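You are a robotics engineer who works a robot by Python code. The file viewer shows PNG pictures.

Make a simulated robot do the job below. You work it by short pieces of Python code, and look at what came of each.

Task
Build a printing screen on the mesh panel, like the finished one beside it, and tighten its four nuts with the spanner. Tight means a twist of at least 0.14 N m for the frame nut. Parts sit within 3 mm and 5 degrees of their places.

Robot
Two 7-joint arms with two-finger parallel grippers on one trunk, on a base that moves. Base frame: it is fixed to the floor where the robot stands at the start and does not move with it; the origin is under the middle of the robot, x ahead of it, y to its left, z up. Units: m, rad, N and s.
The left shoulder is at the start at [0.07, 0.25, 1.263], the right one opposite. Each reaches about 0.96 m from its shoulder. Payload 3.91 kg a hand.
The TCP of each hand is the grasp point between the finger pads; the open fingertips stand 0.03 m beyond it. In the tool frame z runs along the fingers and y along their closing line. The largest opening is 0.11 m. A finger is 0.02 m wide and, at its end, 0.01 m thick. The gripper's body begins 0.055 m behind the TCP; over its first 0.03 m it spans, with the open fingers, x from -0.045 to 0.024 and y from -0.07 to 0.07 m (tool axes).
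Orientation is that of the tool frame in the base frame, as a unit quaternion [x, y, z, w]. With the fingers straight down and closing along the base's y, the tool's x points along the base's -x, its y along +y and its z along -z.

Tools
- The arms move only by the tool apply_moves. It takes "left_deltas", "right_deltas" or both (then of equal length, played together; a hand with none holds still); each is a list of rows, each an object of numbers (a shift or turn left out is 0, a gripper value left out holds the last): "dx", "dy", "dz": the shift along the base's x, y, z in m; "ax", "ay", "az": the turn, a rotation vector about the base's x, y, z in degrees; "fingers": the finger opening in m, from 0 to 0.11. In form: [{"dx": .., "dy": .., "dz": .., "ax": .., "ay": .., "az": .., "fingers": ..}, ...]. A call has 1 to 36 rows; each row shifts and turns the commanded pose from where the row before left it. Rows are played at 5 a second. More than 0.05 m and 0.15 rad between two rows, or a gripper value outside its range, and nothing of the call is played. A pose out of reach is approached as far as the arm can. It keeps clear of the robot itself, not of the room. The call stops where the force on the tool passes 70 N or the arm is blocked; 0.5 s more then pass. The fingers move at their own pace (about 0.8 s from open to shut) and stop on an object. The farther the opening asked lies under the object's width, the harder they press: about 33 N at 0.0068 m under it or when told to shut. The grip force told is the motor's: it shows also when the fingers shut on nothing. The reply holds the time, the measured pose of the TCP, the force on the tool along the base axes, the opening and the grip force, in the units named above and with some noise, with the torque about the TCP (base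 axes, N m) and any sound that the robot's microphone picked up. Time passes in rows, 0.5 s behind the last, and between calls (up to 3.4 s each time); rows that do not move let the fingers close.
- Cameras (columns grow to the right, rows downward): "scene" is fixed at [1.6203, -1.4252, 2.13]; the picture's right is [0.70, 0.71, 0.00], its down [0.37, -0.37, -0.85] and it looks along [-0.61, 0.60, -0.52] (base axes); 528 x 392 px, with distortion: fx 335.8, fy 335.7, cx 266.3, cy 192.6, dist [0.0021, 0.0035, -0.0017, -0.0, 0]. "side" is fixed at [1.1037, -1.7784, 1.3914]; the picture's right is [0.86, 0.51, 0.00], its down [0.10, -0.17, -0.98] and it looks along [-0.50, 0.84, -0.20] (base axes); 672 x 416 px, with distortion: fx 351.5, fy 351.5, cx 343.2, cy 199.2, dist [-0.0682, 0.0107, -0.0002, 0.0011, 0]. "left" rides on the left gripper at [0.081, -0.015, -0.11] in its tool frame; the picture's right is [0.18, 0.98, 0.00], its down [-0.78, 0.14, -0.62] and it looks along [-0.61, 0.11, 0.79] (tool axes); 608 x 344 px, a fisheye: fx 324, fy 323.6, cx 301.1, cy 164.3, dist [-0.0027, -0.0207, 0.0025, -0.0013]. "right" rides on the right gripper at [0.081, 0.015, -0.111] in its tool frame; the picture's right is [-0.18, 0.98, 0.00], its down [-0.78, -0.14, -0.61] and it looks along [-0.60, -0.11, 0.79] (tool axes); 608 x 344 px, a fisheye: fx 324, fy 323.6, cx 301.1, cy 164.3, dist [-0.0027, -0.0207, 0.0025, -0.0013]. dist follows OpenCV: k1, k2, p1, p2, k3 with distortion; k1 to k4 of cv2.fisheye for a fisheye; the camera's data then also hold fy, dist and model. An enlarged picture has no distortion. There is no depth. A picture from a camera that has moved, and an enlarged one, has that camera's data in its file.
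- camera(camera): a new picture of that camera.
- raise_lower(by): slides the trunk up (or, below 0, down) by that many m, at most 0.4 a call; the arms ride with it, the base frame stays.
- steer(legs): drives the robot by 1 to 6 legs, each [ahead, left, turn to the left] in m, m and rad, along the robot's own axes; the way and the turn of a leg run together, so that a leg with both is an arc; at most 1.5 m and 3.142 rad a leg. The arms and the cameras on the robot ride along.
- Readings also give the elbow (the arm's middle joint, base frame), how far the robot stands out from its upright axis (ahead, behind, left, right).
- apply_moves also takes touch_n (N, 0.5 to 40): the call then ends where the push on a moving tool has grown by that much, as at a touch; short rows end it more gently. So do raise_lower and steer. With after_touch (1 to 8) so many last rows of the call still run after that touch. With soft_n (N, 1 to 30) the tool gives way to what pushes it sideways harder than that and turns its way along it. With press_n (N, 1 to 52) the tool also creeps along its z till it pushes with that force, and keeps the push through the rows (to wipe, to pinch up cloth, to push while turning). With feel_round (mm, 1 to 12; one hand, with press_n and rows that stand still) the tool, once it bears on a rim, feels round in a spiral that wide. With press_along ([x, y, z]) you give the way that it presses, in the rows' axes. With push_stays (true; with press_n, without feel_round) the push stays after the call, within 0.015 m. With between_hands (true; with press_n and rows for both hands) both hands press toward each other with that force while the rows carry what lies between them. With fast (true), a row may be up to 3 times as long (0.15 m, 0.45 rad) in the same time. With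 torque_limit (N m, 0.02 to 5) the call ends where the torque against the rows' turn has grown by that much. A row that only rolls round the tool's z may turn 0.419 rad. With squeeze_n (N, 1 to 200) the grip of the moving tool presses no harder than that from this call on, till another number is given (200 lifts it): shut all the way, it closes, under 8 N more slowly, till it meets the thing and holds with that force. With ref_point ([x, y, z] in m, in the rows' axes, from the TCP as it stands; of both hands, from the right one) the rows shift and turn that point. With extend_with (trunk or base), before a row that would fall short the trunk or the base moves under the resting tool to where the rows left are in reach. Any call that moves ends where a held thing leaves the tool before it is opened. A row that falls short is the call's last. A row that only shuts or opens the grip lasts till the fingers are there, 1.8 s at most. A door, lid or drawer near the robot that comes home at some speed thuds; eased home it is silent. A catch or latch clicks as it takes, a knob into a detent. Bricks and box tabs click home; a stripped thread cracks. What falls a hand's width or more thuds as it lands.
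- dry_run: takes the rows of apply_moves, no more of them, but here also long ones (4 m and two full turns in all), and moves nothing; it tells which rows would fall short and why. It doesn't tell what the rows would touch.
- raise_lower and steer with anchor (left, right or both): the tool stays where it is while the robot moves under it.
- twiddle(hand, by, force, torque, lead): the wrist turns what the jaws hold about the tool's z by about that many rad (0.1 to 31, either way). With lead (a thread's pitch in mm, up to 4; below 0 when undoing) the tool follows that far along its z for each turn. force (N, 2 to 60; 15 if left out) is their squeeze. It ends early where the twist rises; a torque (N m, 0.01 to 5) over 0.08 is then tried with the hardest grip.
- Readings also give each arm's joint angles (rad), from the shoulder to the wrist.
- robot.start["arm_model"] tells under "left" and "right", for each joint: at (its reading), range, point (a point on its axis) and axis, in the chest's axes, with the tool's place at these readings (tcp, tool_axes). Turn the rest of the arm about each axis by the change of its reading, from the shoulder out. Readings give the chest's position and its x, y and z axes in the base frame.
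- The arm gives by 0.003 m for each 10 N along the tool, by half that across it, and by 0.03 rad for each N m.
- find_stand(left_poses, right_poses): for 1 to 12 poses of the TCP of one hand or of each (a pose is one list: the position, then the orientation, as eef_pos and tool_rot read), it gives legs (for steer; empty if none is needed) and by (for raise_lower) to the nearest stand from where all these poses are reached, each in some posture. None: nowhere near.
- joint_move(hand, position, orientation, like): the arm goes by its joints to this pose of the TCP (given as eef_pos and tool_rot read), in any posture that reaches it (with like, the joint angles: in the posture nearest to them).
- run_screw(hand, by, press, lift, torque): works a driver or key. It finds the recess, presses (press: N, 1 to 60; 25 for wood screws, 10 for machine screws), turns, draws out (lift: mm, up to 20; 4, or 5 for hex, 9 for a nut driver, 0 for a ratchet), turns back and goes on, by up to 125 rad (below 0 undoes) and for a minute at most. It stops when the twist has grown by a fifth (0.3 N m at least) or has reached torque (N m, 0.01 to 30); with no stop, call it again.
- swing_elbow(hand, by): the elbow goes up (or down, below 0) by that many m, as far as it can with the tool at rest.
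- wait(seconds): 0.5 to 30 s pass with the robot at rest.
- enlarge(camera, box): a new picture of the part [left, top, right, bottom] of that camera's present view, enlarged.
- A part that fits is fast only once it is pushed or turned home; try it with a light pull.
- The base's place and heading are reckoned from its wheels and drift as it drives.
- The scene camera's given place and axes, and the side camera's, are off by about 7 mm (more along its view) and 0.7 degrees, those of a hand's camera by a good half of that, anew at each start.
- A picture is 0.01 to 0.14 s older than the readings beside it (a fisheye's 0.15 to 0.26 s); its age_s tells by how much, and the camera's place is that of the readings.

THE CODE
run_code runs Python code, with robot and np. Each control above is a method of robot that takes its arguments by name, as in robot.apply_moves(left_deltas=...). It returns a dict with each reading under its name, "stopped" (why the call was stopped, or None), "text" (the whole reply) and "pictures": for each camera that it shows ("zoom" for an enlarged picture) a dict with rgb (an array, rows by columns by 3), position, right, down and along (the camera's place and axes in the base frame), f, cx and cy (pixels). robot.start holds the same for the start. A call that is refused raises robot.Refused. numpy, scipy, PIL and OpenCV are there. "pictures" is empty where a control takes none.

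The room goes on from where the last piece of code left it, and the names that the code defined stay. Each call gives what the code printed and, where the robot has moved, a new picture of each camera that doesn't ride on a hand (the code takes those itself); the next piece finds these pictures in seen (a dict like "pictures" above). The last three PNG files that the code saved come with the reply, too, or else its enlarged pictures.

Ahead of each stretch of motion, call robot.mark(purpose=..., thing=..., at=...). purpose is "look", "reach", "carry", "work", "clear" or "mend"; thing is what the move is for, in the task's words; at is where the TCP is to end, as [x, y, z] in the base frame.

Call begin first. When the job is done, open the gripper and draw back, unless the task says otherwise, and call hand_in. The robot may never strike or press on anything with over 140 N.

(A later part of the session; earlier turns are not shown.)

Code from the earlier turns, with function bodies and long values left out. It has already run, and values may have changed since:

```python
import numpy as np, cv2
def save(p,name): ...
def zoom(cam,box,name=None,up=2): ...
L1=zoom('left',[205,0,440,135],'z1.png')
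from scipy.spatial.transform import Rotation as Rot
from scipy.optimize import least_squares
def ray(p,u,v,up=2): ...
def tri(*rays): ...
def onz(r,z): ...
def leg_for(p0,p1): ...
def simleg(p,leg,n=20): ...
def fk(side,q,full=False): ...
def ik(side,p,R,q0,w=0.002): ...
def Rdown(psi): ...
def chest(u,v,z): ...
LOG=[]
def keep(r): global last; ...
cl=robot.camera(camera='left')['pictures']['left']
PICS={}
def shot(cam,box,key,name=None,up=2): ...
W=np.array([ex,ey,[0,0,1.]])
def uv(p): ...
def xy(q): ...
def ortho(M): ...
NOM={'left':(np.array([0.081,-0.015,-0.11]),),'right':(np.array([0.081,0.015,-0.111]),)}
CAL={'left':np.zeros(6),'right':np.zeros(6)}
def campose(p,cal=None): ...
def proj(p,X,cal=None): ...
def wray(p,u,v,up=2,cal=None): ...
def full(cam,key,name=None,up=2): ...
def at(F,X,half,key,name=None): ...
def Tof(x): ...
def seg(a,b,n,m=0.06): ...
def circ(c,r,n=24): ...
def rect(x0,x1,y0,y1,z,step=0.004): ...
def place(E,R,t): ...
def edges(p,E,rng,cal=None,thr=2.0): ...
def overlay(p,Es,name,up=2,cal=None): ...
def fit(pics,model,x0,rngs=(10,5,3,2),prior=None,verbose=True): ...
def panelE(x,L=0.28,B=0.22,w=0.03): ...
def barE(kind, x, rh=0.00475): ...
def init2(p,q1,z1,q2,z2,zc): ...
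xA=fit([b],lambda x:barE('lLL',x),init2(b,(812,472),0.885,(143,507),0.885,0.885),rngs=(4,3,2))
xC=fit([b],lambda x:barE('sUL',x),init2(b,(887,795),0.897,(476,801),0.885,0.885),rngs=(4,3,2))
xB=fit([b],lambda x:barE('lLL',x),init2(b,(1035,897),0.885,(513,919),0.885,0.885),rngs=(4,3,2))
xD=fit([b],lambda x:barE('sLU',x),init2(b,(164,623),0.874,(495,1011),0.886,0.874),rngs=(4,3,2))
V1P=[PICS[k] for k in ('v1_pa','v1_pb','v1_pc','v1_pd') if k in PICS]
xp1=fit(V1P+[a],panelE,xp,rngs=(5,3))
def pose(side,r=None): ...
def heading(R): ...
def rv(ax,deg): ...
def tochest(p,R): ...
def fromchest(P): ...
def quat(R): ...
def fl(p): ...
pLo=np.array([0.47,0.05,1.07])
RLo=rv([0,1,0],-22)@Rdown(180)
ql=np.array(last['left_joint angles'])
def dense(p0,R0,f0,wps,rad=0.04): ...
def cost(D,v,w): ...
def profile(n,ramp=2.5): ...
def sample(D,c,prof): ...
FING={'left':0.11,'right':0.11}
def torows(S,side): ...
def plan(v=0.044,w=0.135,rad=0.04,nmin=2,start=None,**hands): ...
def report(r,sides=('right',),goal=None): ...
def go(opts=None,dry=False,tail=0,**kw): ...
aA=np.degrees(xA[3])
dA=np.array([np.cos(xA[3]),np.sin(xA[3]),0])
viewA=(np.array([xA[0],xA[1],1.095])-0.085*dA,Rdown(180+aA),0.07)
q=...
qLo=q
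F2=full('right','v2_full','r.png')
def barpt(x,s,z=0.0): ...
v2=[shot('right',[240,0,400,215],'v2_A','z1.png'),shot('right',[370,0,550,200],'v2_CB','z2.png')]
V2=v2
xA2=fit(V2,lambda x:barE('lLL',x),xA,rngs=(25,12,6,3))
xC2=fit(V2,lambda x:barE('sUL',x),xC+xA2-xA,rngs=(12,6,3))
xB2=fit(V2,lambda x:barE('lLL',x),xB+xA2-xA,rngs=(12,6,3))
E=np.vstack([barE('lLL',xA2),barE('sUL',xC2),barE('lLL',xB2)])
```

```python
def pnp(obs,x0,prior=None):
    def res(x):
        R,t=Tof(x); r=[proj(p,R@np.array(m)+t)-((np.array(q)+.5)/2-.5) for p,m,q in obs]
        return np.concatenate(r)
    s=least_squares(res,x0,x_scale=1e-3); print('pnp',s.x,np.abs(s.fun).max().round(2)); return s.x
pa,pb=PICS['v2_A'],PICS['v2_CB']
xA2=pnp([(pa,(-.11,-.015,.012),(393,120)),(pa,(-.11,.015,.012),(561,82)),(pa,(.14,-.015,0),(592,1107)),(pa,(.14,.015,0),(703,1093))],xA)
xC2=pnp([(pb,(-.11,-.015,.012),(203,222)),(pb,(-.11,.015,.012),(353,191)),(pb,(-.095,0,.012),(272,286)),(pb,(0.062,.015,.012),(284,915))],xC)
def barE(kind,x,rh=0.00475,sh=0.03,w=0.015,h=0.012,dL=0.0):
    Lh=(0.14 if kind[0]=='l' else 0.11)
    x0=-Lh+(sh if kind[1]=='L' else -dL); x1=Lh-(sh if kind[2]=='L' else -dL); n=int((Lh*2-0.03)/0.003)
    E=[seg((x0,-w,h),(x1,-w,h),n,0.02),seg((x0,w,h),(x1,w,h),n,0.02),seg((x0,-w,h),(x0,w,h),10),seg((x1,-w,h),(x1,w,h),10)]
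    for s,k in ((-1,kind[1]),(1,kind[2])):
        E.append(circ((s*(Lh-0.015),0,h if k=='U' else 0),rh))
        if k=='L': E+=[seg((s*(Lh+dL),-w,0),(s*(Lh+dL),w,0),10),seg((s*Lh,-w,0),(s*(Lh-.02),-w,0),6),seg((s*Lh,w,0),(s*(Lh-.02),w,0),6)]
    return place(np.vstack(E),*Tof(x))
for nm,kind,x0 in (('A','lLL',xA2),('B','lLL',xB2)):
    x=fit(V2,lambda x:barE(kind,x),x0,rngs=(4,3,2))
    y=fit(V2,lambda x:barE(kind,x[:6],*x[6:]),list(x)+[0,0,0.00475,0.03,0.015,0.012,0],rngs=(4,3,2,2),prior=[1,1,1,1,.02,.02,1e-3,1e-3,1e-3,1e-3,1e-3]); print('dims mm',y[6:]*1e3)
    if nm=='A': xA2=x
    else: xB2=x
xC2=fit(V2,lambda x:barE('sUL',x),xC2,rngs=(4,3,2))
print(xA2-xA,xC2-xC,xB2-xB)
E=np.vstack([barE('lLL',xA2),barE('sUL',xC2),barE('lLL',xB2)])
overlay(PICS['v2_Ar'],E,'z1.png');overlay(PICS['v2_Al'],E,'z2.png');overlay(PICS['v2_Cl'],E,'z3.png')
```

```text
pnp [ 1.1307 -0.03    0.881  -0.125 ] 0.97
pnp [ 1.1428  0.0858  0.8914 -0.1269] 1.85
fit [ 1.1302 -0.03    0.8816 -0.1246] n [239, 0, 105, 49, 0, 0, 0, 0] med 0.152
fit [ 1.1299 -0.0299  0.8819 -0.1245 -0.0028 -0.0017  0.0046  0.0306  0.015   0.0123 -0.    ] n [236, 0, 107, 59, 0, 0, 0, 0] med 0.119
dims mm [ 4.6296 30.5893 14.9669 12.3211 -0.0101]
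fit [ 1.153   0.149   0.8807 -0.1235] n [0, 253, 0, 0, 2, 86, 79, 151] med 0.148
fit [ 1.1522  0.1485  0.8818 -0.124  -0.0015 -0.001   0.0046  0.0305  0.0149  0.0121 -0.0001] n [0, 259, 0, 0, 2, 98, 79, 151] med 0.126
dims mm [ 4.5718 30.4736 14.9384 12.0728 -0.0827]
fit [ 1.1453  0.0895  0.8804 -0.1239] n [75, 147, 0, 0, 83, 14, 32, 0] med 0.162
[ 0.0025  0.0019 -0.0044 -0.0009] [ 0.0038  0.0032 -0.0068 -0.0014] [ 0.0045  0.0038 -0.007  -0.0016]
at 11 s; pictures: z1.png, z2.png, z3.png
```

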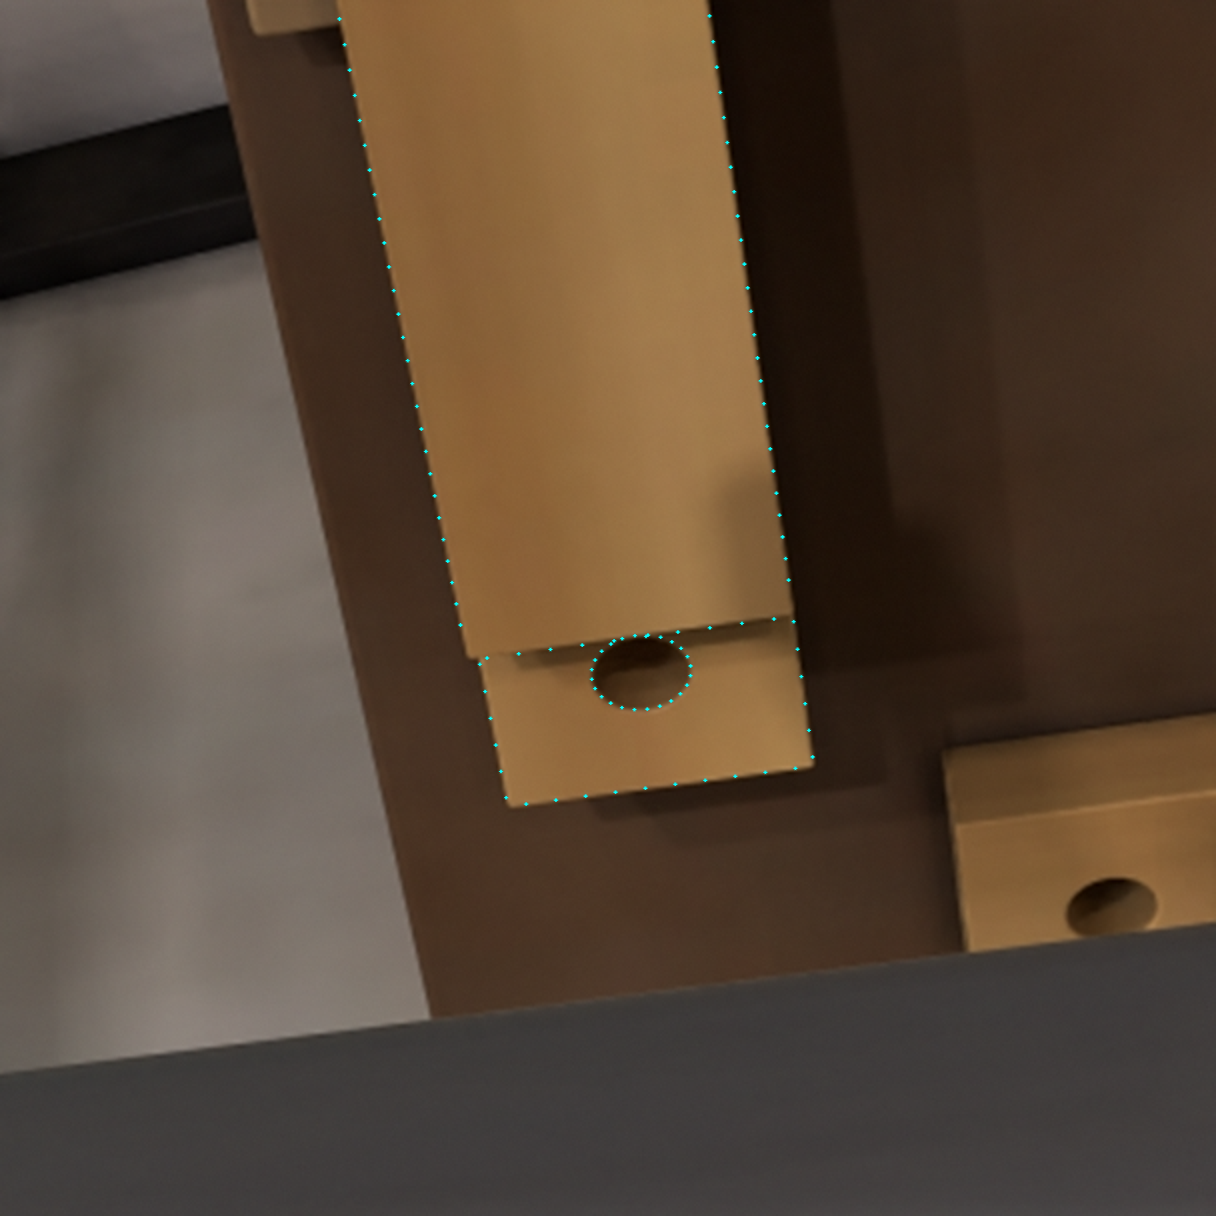

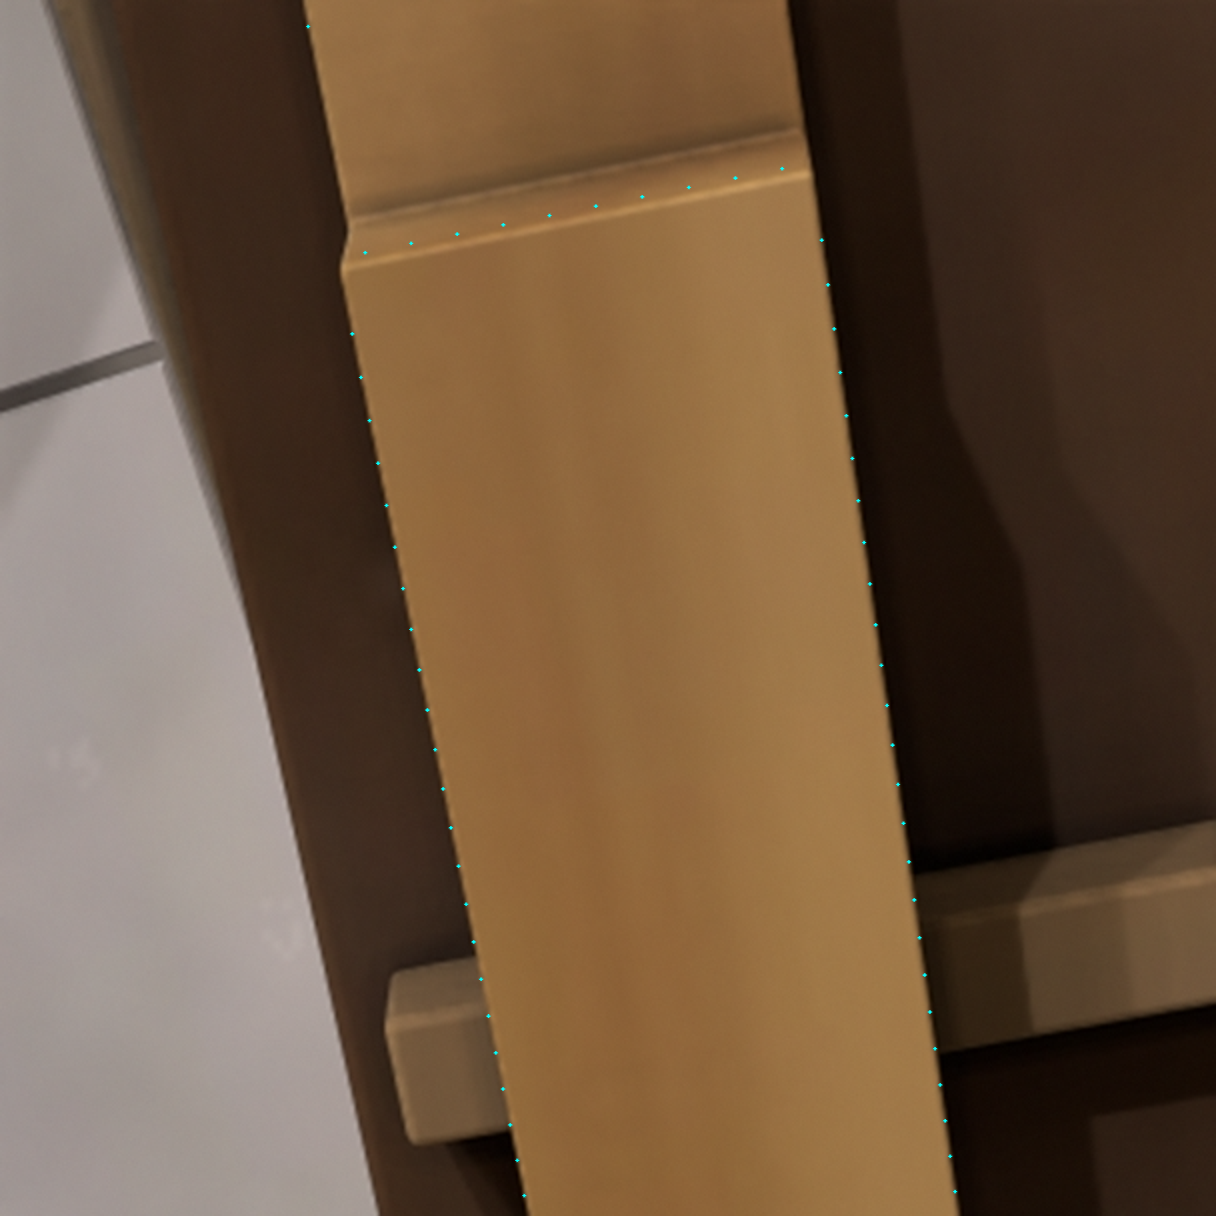

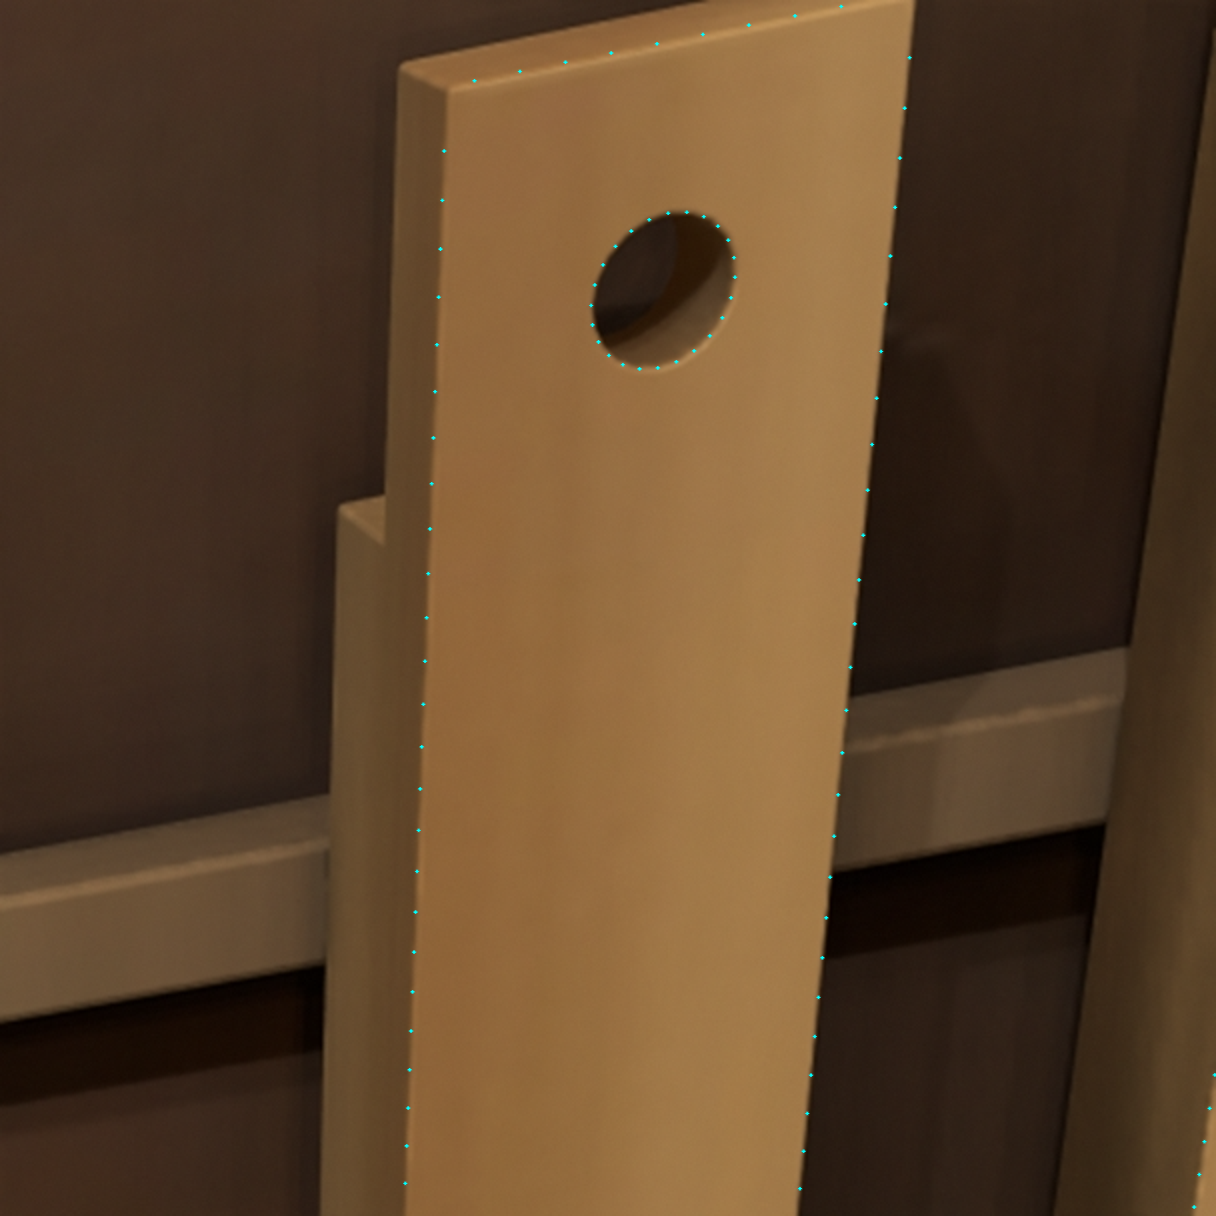

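```python
_barE=barE
def barL(kind): return _barE(kind,[0,0,0,0],0.0046,0.0305)
def barE(kind,x): return place(barL(kind),*Tof(x))
OBS=[]   # (picture, object, local points, image points, normals)
def observe(pics,obj,Eloc,x,rg=2.5):
    E=place(Eloc,*Tof(x))
    for p in pics:
        ok,q,n=edges(p,E,rg); r=((proj(p,E[:,:3])-q)*n).sum(1); ok&=np.abs(r)<1.2
        if ok.sum()>5: OBS.append((p,obj,Eloc[ok,:3],q[ok],n[ok]))
PL=panelE([0,0,0,0])
b=PICS['v1_tray']; V1T=[b,PICS['v1_Al'],PICS['v1_sp']]
xA1=fit(V1T,lambda x:barE('lLL',x),xA,rngs=(4,3,2)); xB1=fit(V1T,lambda x:barE('lLL',x),xB,rngs=(4,3,2)); xC1=fit(V1T,lambda x:barE('sUL',x),xC,rngs=(4,3,2)); xD1=fit([b],lambda x:barE('sLU',x),xD,rngs=(3,2))
observe(V1P+[PICS['v1_panel']],'P',PL,xp1); observe(V1T,'A',barL('lLL'),xA1); observe(V1T,'B',barL('lLL'),xB1); observe(V1T,'C',barL('sUL'),xC1); observe([b],'D',barL('sLU'),xD1)
xA2=fit(V2,lambda x:barE('lLL',x),xA2,rngs=(4,3,2)); xB2=fit(V2,lambda x:barE('lLL',x),xB2,rngs=(4,3,2)); xC2=fit(V2,lambda x:barE('sUL',x),xC2,rngs=(4,3,2))
observe(V2,'A',barL('lLL'),xA2); observe(V2,'B',barL('lLL'),xB2); observe(V2,'C',barL('sUL'),xC2)
OBJ={'P':xp1[:4].copy(),'A':xA2.copy(),'B':xB2.copy(),'C':xC2.copy(),'D':xD1.copy()}
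def BA(sp=0.0006,sr=0.002,apply=True,use=None):
    O=[o for o in OBS if use is None or use(o)]
    views=sorted({(o[0]['cam'],o[0]['state']) for o in O}); names=sorted({o[1] for o in O}); cams=sorted({v[0] for v in views})
    x0=np.r_[np.concatenate([CAL[c] for c in cams]),np.zeros(6*len(views)),np.concatenate([OBJ[n][:4] for n in names])]
    def un(x):
        c={k:x[6*i:6*i+6] for i,k in enumerate(cams)}; k=6*len(cams); v={w:x[k+6*i:k+6*i+6] for i,w in enumerate(views)}; k+=6*len(views)
        return c,v,{n:x[k+4*i:k+4*i+4] for i,n in enumerate(names)}
    def res(x):
        c,v,ob=un(x); r=[]
        for p,n,L,q,nn in O:
            R,t=Tof(ob[n]); e=((proj(p,L@R.T+t,c[p['cam']]+v[(p['cam'],p['state'])])-q)*nn).sum(1)/0.3
            r.append(np.sign(e)*np.sqrt(np.log1p(e*e))*0.5)
        for k in c: r.append(c[k]/np.array([.003]*3+[.005]*3))
        for k in v: r.append(v[k]/np.array([sp]*3+[sr]*3))
        for n in ('B','C'):
            if n in ob and 'A' in ob: r.append([(ob[n][2]-ob['A'][2])/1e-4])
        return np.concatenate(r)
    s=least_squares(res,x0,x_scale=1e-3); c,v,ob=un(s.x); sd=np.sqrt(np.diag(np.linalg.pinv(s.jac.T@s.jac)))
    for i,k in enumerate(cams): print(k,'cal mm/mrad',(c[k]*1e3).round(2),'sd',(sd[6*i:6*i+6]*1e3).round(2))
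    for k in v: print(' view',k,(v[k]*1e3).round(2))
    for k in ob: print(' ',k,ob[k])
    if apply: CAL.update({k:c[k].copy() for k in c}); OBJ.update({k:ob[k].copy() for k in ob})
    return c,v,ob
_=BA()
```

```text
fit [ 1.1281 -0.0319  0.8857 -0.1235] n [250, 68, 0] med 0.155
fit [ 1.1495  0.1457  0.8869 -0.1223] n [261, 0, 164] med 0.164
fit [ 1.142   0.0864  0.8869 -0.1226] n [203, 0, 68] med 0.079
fit [1.3208 0.083  0.8744 1.4422] n [215] med 0.252
fit [ 1.1305 -0.03    0.8814 -0.1246] n [232, 0, 107, 59, 0, 0, 0, 0] med 0.113
fit [ 1.1522  0.1485  0.8818 -0.1235] n [0, 259, 0, 0, 2, 99, 79, 151] med 0.186
fit [ 1.1452  0.0895  0.8804 -0.1239] n [76, 147, 0, 0, 84, 14, 32, 0] med 0.148
right cal mm/mrad [-1.81  1.06  0.41  2.37  2.95  1.5 ] sd [0.67 2.01 2.46 1.39 3.12 3.86]
 view ('right', 0) [-0.03 -0.22  0.33 -0.76  1.49  1.13]
 view ('right', 1) [-0.04  0.24 -0.32  1.09 -1.1  -0.91]
  A [ 1.1297 -0.031   0.8818 -0.1238]
  B [ 1.1519  0.1477  0.8818 -0.1245]
  C [ 1.1446  0.0881  0.8818 -0.1245]
  D [1.3207 0.084  0.8707 1.4447]
  P [ 0.7555  0.0705  0.8523 -0.0021]
at 11 s; pictures: none, as the robot has not moved
```

```python
ql=np.array(last['left_joint angles']); pl0=fromchest(fk('left',ql)[0])
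def dev(side,qa,qb):
    Ps=np.array([fromchest(fk(side,qa+(qb-qa)*t)[0]) for t in np.linspace(0,1,21)]); d=Ps[-1]-Ps[0]; d/=np.linalg.norm(d)
    tt=np.clip((Ps-Ps[0])@d,0,np.linalg.norm(Ps[-1]-Ps[0]))
    return np.linalg.norm(Ps-Ps[0]-tt[:,None]*d,axis=1).max(), min(Ps[0,2],Ps[-1,2])-Ps[:,2].min()
for name,p,R in (('camleft22',(0.47,0.05,1.07),RLo),('camleft22hi',(0.45,0.05,1.15),rv([0,1,0],-15)@Rdown(180)),('camtop',(0.50,0.03,1.06),rv([0,1,0],-70)@Rdown(0)),('camtop_lo',(0.48,0.03,1.00),rv([0,1,0],-75)@Rdown(0)),
                 ('camnear',(0.45,0.0,1.05),rv([0,0,1],-55)@rv([1,0,0],20)@Rdown(-90))):
    for q0 in ([0.7,0.6,-0.3,1.9,1.3,-1.8,-0.7],[0.9,0.9,-0.9,1.9,1.5,-1.5,-0.7],[0.7,0.6,-0.3,1.9,0.5,-1.2,2.0],[0.9,0.9,-0.9,1.9,0.5,-1.2,2.0],[0.7,0.6,-0.3,1.9,-2.5,1.2,-1.0]):
        q,e=ik('left',*tochest(np.array(p),R),np.array(q0))
        if e<1e-3: print(name,q.round(2),'elbow',fromchest(fk('left',q,True)[2][3]).round(2),'dev',np.round(dev('left',ql,q),3))
```

```text
camleft22 [ 0.66  0.69 -0.36  1.99  1.37 -1.96 -0.72] elbow [ 0.22 -0.19  1.03] dev [0.223 0.   ]
camleft22 [ 0.96  0.98 -0.85  1.99  1.6  -1.58 -0.69] elbow [ 0.15 -0.2   1.14] dev [0.347 0.   ]
camleft22 [ 0.73  0.8  -0.49  1.99  1.45 -1.83 -0.7 ] elbow [ 0.19 -0.2   1.06] dev [0.258 0.   ]
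camleft22 [ 0.9   0.95 -0.77  1.99  1.57 -1.63 -0.69] elbow [ 0.15 -0.2   1.12] dev [0.328 0.   ]
camleft22hi [ 0.96  0.81 -0.54  1.98  1.54 -2.01 -0.61] elbow [ 0.19 -0.16  1.11] dev [0.279 0.   ]
camleft22hi [ 1.15  0.96 -0.83  1.98  1.66 -1.8  -0.62] elbow [ 0.15 -0.17  1.18] dev [0.343 0.   ]
camleft22hi [ 0.96  0.81 -0.54  1.98  1.54 -2.01 -0.61] elbow [ 0.19 -0.16  1.11] dev [0.279 0.   ]
camleft22hi [ 1.07  0.91 -0.72  1.98  1.62 -1.87 -0.61] elbow [ 0.16 -0.17  1.15] dev [0.32 0.  ]
camtop [ 0.42  0.97 -0.46  1.93  2.14 -1.15  1.98] elbow [ 0.15 -0.29  1.06] dev [0.26 0.  ]
camtop [ 0.91  1.2  -1.15  1.93  2.5  -0.9   1.71] elbow [ 0.11 -0.27  1.17] dev [0.398 0.   ]
camtop [ 0.28  0.5   0.02  1.93  1.77 -1.63  2.18] elbow [ 0.28 -0.28  0.93] dev [0.166 0.   ]
camtop [ 0.31  0.79 -0.23  1.93  1.98 -1.33  2.09] elbow [ 0.19 -0.29  1.  ] dev [0.212 0.   ]
camtop [ 0.28  0.52  0.01  1.93 -1.36  1.61 -0.96] elbow [ 0.27 -0.28  0.94] dev [0.34 0.  ]
camtop_lo [ 0.77  1.17 -1.14  1.81 -0.51  0.94 -1.69] elbow [ 0.11 -0.28  1.15] dev [0.487 0.   ]
camtop_lo [ 0.77  1.17 -1.15  1.81  2.63 -0.94  1.45] elbow [ 0.11 -0.28  1.15] dev [0.369 0.   ]
camtop_lo [ 0.18  0.42  0.1   1.81  1.77 -1.68  1.99] elbow [ 0.31 -0.31  0.91] dev [0.156 0.   ]
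camtop_lo [ 0.19  0.69 -0.14  1.81  1.98 -1.41  1.91] elbow [ 0.22 -0.32  0.96] dev [0.184 0.   ]
camtop_lo [ 0.18  0.45  0.08  1.81 -1.35  1.66 -1.15] elbow [ 0.3  -0.31  0.91] dev [0.302 0.   ]
camnear [ 0.42  0.72 -0.2   2.25  1.16 -1.94 -0.16] elbow [ 0.21 -0.26  0.99] dev [0.163 0.   ]
camnear [ 0.82  1.15 -0.81  2.25  1.38 -1.44 -0.01] elbow [ 0.11 -0.26  1.15] dev [0.337 0.   ]
camnear [ 0.61  1.03 -0.54  2.25  1.32 -1.6  -0.04] elbow [ 0.13 -0.26  1.1 ] dev [0.266 0.   ]
camnear [ 0.9   1.18 -0.92  2.25  1.4  -1.39  0.  ] elbow [ 0.11 -0.26  1.17] dev [0.362 0.   ]
at 11 s; pictures: none, as the robot has not moved
```

```python
pLo=np.array([0.45,0.0,1.05]); RLo=rv([0,0,1],-62)@rv([1,0,0],20)@Rdown(-90)
qLo,e=ik('left',*tochest(pLo,RLo),np.array([0.42,0.72,-0.2,2.25,1.16,-1.94,-0.16])); print(qLo,e,dev('left',ql,qLo))
robot.mark(purpose='reach',thing='mesh panel (left hand ready beside it, elbow clear of it)',at=fl(pLo))
try:
    r=keep(robot.joint_move(hand='left',position=fl(pLo),orientation=quat(RLo),like=[float(v) for v in qLo])); report(r,('left','right'),{'left':(pLo,RLo),'right':viewA})
except robot.Refused as e: print('refused',e)
xA=OBJ['A']; RA=Rdown(180+np.degrees(xA[3])); pA=np.array([xA[0],xA[1],xA[2]+0.0215])
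robot.mark(purpose='reach',thing='front long bar',at=fl(pA))
r=go(right=[(pA+[0,0,0.08],RA,0.05),(pA+[0,0,0.027],RA,0.05)],rad=0.06)
F3=full('right','v3_full','r.png'); G3=full('left','g3_full','l.png')
```

```text
[ 0.4334  0.7275 -0.2058  2.2277  1.2032 -1.9338 -0.2734] 2.330097230438708e-06 (np.float64(0.166655296019718), np.float64(0.0))
refused it found no way there; nothing moved
right [ 1.1305 -0.0328  0.9292] hd 172.92 zax [-0.0004 -0.002  -1.    ] F [ 0.2 -0.2 -0.7] T [ 0.01 -0.   -0.02] w 0.0506 g 0.0  err mm [ 0.8149 -1.7984 -1.0686] deg [-0.1123  0.0227  0.0143] 
   q [1.215, 1.391, -1.609, 2.114, -1.836, 1.274, -0.672] elb [ 1.3624 -0.3002  1.2341]
  t 13.2 chest z 1.2666 {'stopped': None, "right joints allow a turn about the tool's z of": [3.665, -2.269]}
at 13 s; pictures: scene, side, r.png, l.png
```

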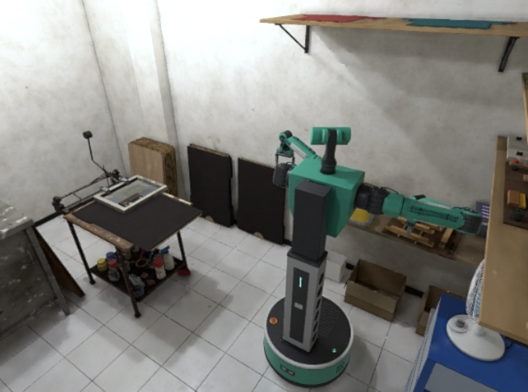

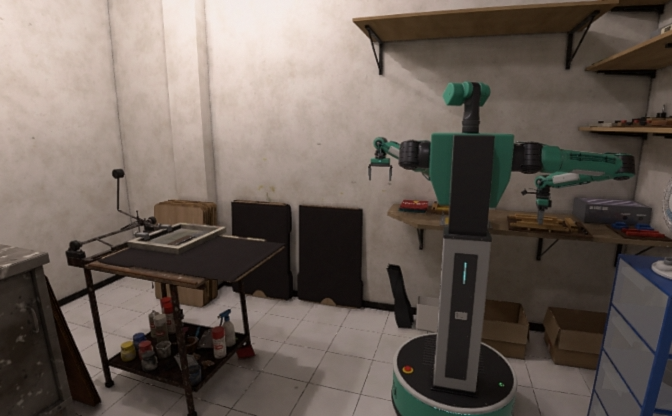

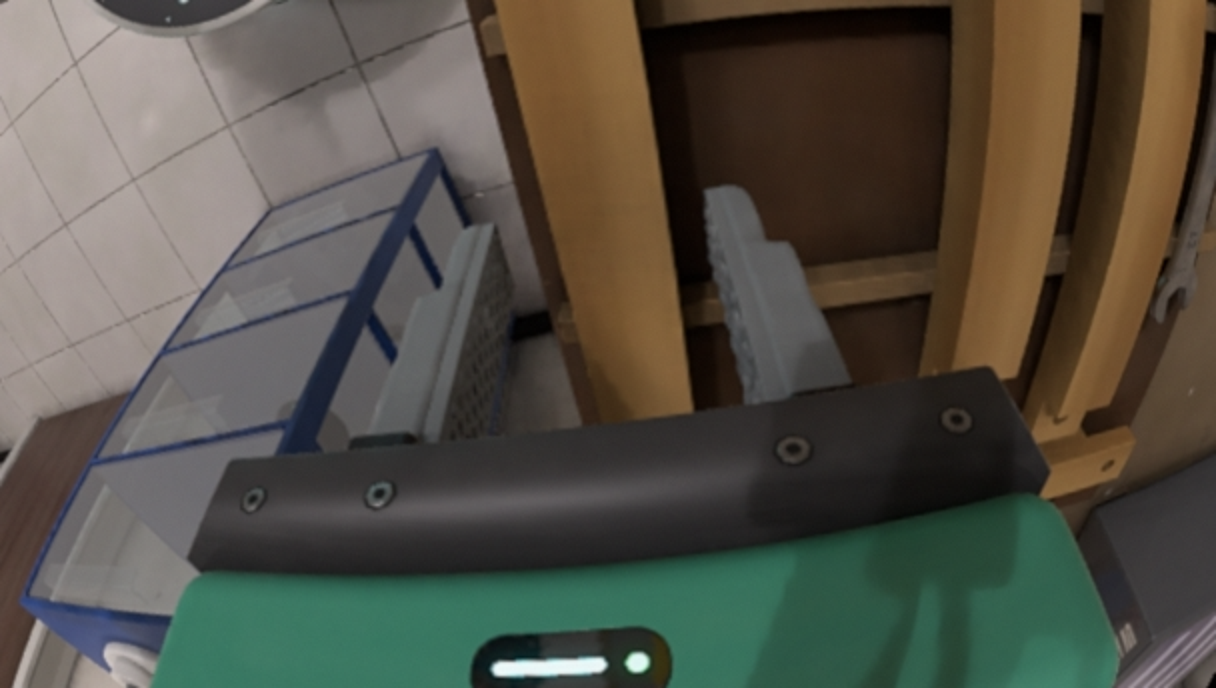

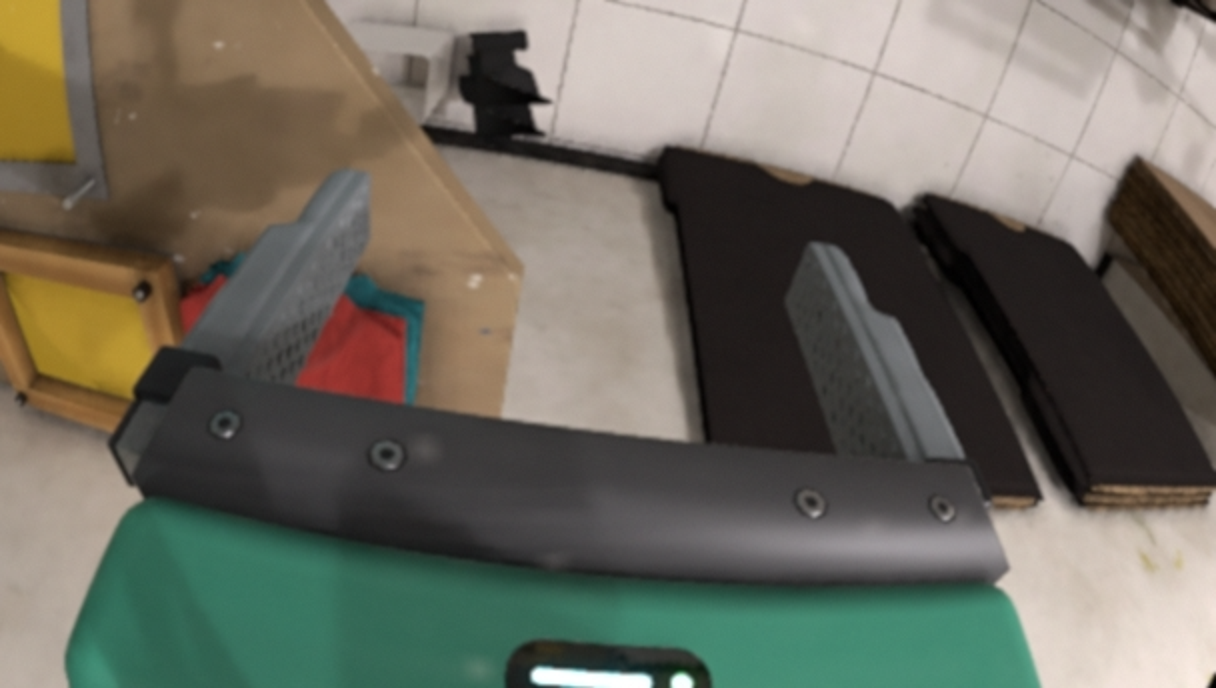

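```python
V3=[shot('right',[215,20,405,210],'v3_A','z1.png'),shot('right',[440,20,608,240],'v3_CB'),shot('right',[235,0,355,100],'v3_A2')]
f1=shot('right',[215,100,275,160],'v3_f1','z2.png'); f2=shot('right',[335,80,395,140],'v3_f2','z3.png')
x=fit([V3[0],V3[2]],lambda x:barE('lLL',x),OBJ['A'],rngs=(12,6,3),prior=[1e-4,1,1,1]); print((x-OBJ['A'])*1e3); xA3=x
E=np.vstack([barE('lLL',x),barE('sUL',OBJ['C']),barE('lLL',OBJ['B']),barE('sLU',OBJ['D'])])
overlay(V3[1],E,'z1.png')
```

```text
fit [ 1.1297 -0.0316  0.8823 -0.1258] n [97, 46] med 0.183
[ 0.     -0.5146  0.4843 -1.9395]
at 13 s; pictures: z2.png, z3.png, z1.png
```

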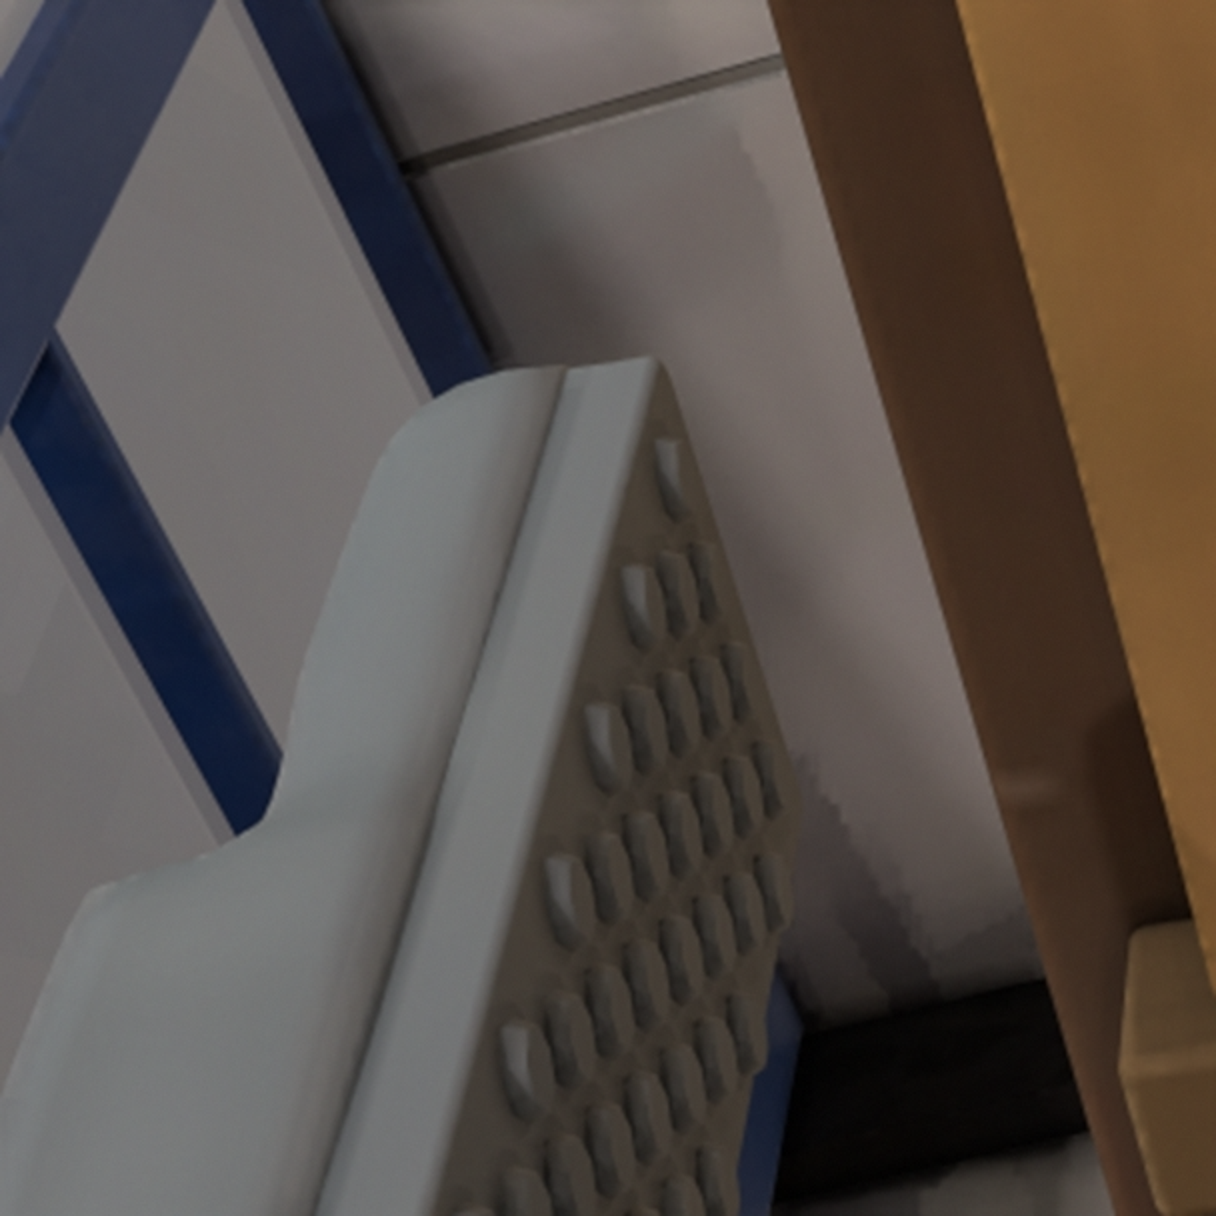

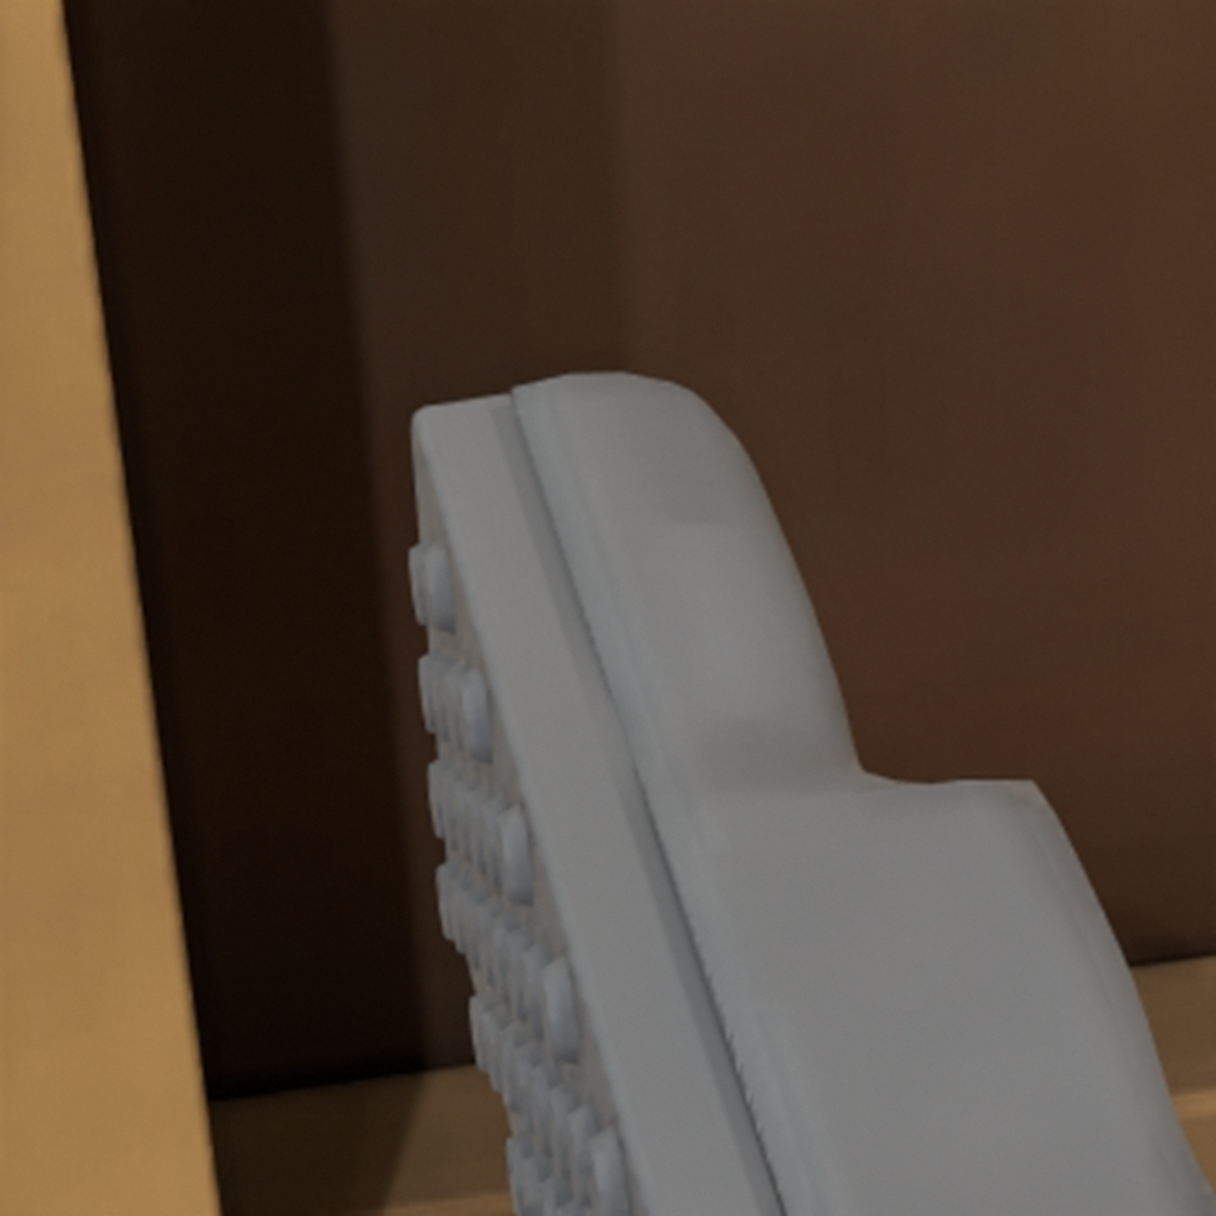

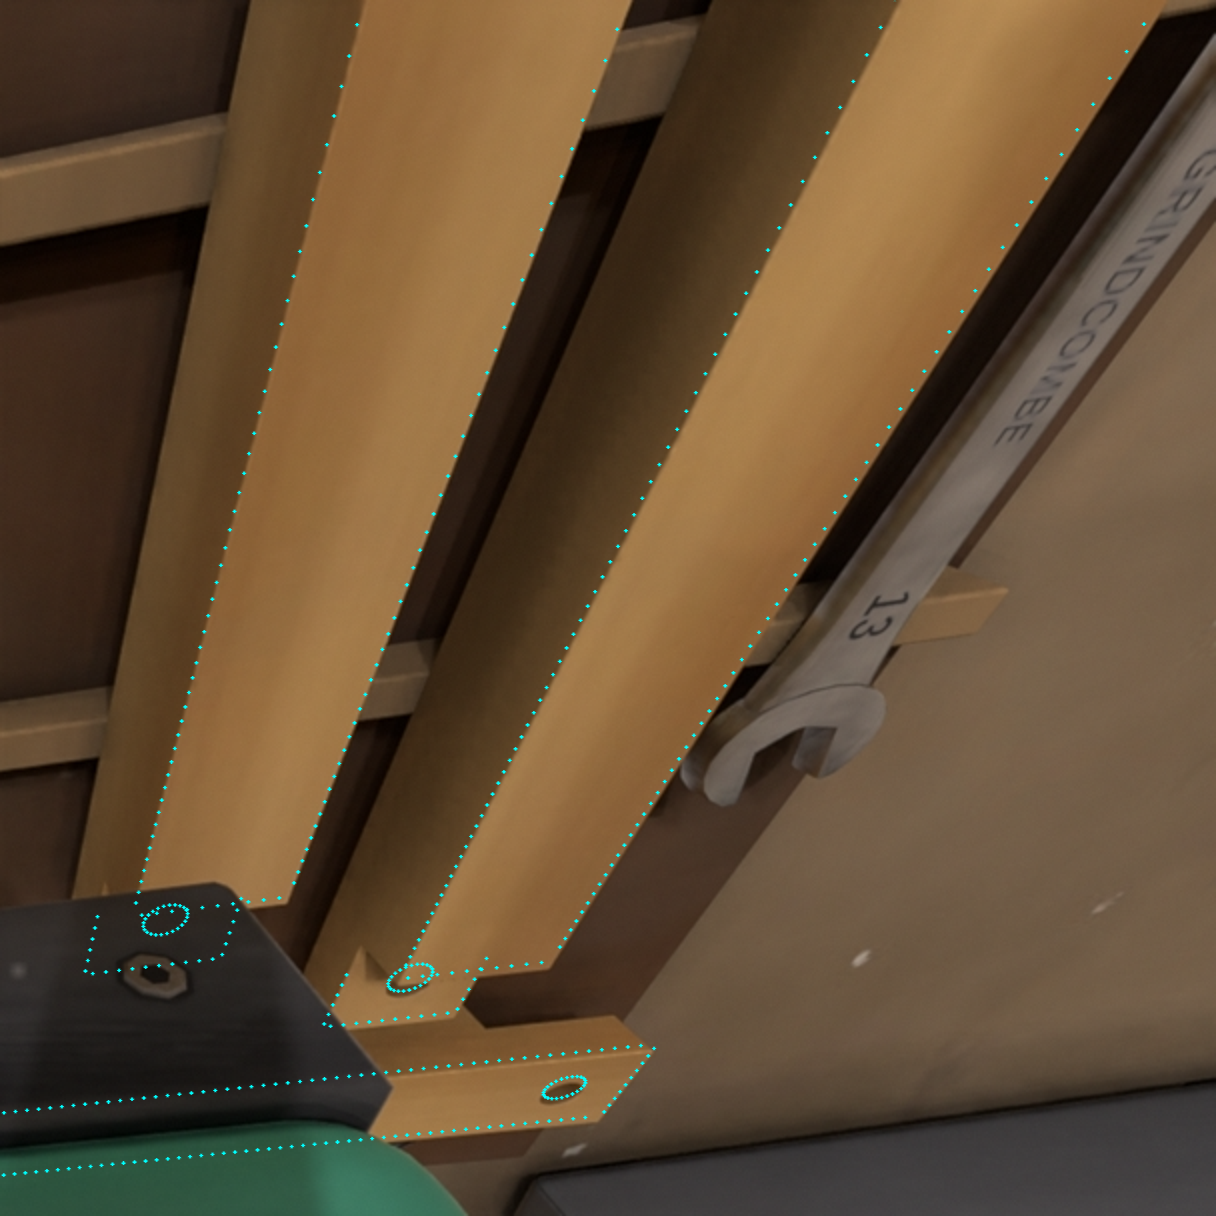

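```python
def toolpose(p):
    # tool pose (work frame) that belongs to a picture, from the camera's given place and the nominal mount
    Rc=W@ortho(np.array([p['right'],p['down'],p['along']]).T); o=uv(p['position']); Rm,tm=MOUNT[p['cam']]
    R=Rc@Rm.T; return o-R@tm,R
MOUNT={}
for side,keys in (('right',['v1_full','v2_full','v3_full']),('left',['g2_full','g3_full'])):
    Rs=[];ts=[]
    for k in keys:
        p=PICS[k]; t,R=pose(side,LOG[p['state']]); Rc=W@ortho(np.array([p['right'],p['down'],p['along']]).T)
        Rs.append(R.T@Rc); ts.append(R.T@(uv(p['position'])-t))
    print(side,np.array(ts)*1e3,[Rot.from_matrix(R).as_rotvec().round(4) for R in Rs]); MOUNT[side]=(ortho(np.mean(Rs,0)),np.mean(ts,0))
def intool(p,u,v,z=0.03):
    t,R=toolpose(p); o,d=wray(p,u,v); o=R.T@(o-t); d=R.T@d; return o+d*(z-o[2])/d[2]
print(intool(f1,657,357)*1e3,intool(f2,418,408)*1e3,intool(f1,803,805)*1e3)
observe([V3[0],V3[2]],'A',barL('lLL'),xA3)
xC3=fit([V3[1]],lambda x:barE('sUL',x),OBJ['C'],rngs=(6,4,3,2),prior=[1,1,1e-3,1]); xB3=fit([V3[1]],lambda x:barE('lLL',x),OBJ['B'],rngs=(8,4,3,2),prior=[1,1,1e-3,1])
observe([V3[1]],'C',barL('sUL'),xC3); observe([V3[1]],'B',barL('lLL'),xB3)
_=BA()
print(intool(f1,657,357)*1e3,intool(f2,418,408)*1e3,intool(f1,803,805)*1e3)
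```

```text
right [[  80.3432   13.3878 -111.0243]
 [  80.4289   15.436  -109.9754]
 [  81.6335   15.1263 -111.418 ]] [array([-0.481 , -0.5791,  1.6806]), array([-0.482 , -0.5758,  1.6801]), array([-0.4833, -0.578 ,  1.68  ])]
left [[  79.2634  -15.8952 -110.1308]
 [  79.2918  -15.9911 -110.131 ]] [array([-0.5495, -0.4612,  1.3357]), array([-0.5497, -0.4613,  1.3357])]
[  9.5627 -26.6313  30.    ] [ 9.3245 25.6769 30.    ] [ -9.59   -26.5382  30.    ]
fit [ 1.1451  0.0873  0.8831 -0.1262] n [100] med 0.041
fit [ 1.1512  0.1463  0.8839 -0.1267] n [168] med 0.088
right cal mm/mrad [-2.05  1.23  0.42  1.97  0.92  2.15] sd [0.63 2.   2.45 1.15 2.78 3.46]
 view ('right', 0) [-0.02 -0.14  0.22 -0.27  1.87  2.35]
 view ('right', 1) [-0.28  0.61 -0.31  1.22 -0.8   0.27]
 view ('right', 2) [ 0.25 -0.44  0.1  -0.68 -1.02 -2.28]
  A [ 1.1299 -0.0321  0.8821 -0.1264]
  B [ 1.1526  0.1466  0.8822 -0.1269]
  C [ 1.1451  0.087   0.8822 -0.1268]
  D [1.3213 0.0825 0.871  1.4423]
  P [ 0.7561  0.0704  0.8526 -0.0045]
[  9.4333 -27.2364  30.    ] [ 9.1356 25.1244 30.    ] [ -9.7432 -27.1778  30.    ]
at 13 s; pictures: none, as the robot has not moved
```

```python
for r_ in LOG: print(r_['left_eef_pos'],r_['left_tool_rot'],r_['left_joint angles'],r_['chest position'],r_['robot x, y, heading'],r_['left_contact_force'],r_['left_torque'])
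for k in ('g2_full','g3_full'): print(PICS[k]['position'],PICS[k]['along'],PICS[k]['right'])
print(cl['position'],cl['along'],cl['right'])
p=robot.start['pictures']; print(p.keys())
t,R=np.array(robot.start['left_eef_pos']),Rot.from_quat(robot.start['left_tool_rot']).as_matrix(); print(R.T@(L1['position']-t)*1e3)
for side in ('left','right'):
  for r_ in [robot.start]+LOG:
    C=np.array(r_['chest axes']); pf,Rf=fk(side,r_[side+'_joint angles']); pw=np.array(r_['chest position'])+pf@C; Rw=C.T@Rf
    Rr=Rot.from_quat(r_[side+'_tool_rot']).as_matrix()
    print(side,(C@(np.array(r_[side+'_eef_pos'])-pw)*1e3).round(1),(C@Rot.from_matrix(Rr@Rw.T).as_rotvec()*1e3).round(1))
```

```text
[0.2392, 0.095, 1.109] [0.801, -0.598, 0.001, 0.0] [1.237, -0.351, 1.084, 1.93, -1.381, -2.014, -1.457] [0.8191, -0.2444, 1.2626] [0.8222, -0.2459, 1.856] [0.1, 0.0, -0.6] [-0.01, -0.01, -0.03]
[0.24, 0.0946, 1.1099] [0.801, -0.598, 0.0, 0.001] [1.236, -0.351, 1.084, 1.927, -1.379, -2.012, -1.454] [0.8212, -0.2438, 1.2625] [0.8222, -0.246, 1.856] [0.7, 0.0, 0.0] [0.01, 0.02, -0.03]
[0.2402, 0.0945, 1.11] [0.801, -0.598, 0.0, 0.001] [1.229, -0.351, 1.089, 1.927, -1.372, -2.007, -1.452] [0.8221, -0.245, 1.2666] [0.8221, -0.246, 1.856] [-0.2, -0.3, -0.5] [-0.01, -0.01, 0.03]
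[0.2779 0.0233 1.2201] [-0.2772  0.5485 -0.7889] [-0.8924 -0.4511 -0.0001]
[0.2782 0.0232 1.2202] [-0.2772  0.5486 -0.7887] [-0.8925 -0.451  -0.0001]
[0.2758 0.0221 1.2201] [-0.2766  0.5492 -0.7887] [-0.8921 -0.4519 -0.0017]
dict_keys(['scene', 'right', 'left', 'side'])
[  80.841   -14.     -110.0775]
left [ 5.6  0.2 -1.8] [ 0.3  5.9 -1. ]
left [ 4.4 -0.4 -3. ] [-0.6  4.8 -0.9]
left [ 2.5  0.9 -2.4] [-0.8  4.6  0. ]
left [ 4.   0.5 -2.1] [-0.9  3.  -0.5]
right [ 5.3  0.7 -2.4] [-1.   2.3  2.8]
right [ 5.4  0.6 -2. ] [0.8 3.4 0.3]
right [ 4.1 -0.2 -0.5] [-2.2  4.2  0.1]
right [ 3.6 -0.9 -2. ] [-0.5  5.  -0.8]
at 13 s; pictures: none, as the robot has not moved
```

```python
for s_ in ('left','right'): MOUNT[s_]=(MOUNT[s_][0],NOM[s_][0].copy())
ymid={'right':(intool(f1,657,357)[1]+intool(f2,418,408)[1])/2}; print('ymid',ymid)
xA3=fit([V3[0],V3[2]],lambda x:barE('lLL',x),OBJ['A'],rngs=(6,3,2),prior=[1e-4,1,1,1])
t,R=toolpose(F3); print('tool by picture',t,heading(R),R[:,2]); print('bar in tool',R.T@(xA3[:3]-t)*1e3, np.degrees(xA3[3])+180-heading(R))
pLo=np.array([0.45,0.0,1.05])
for nm,wps in (('direct',[(pLo,RLo)]),('viatilt',[((0.33,0.02,1.03),rv([0,0,1],-20)@rv([1,0,0],40)@Rdown(-90)),(pLo,RLo)])):
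    print(nm); go(dry=True,left=wps)
```

```text
ymid {'right': np.float64(-0.0007245555637271466)}
fit [ 1.1299 -0.0322  0.8824 -0.1276] n [97, 46] med 0.185
tool by picture [ 1.13   -0.0326  0.9297] 172.9327493397431 [ 0.0007 -0.0017 -1.    ]
bar in tool [ 0.1528  0.4713 47.3103] -0.24205352661564916
direct
11 rows left hand would fall short: row 2, 3, 4, 5, 6, 7, 8, 9, 10, 11 (row 2: the arm would meet the robot's body; short by 0.006 m and 0.035 rad; another posture of the arm reaches the last pose; with extend_with the robot looks for a place from which the rows are in reach)
viatilt
15 rows left hand would fall short: row 3, 4, 5, 6, 7, 8, 9, 10, 11, 12, 13, 14, 15 (row 3: the arm would meet the robot's body; short by 0.016 m and 0.122 rad; another posture of the arm reaches the last pose; with extend_with the robot looks for a place from which the rows are in reach)
at 13 s; pictures: scene, side
```

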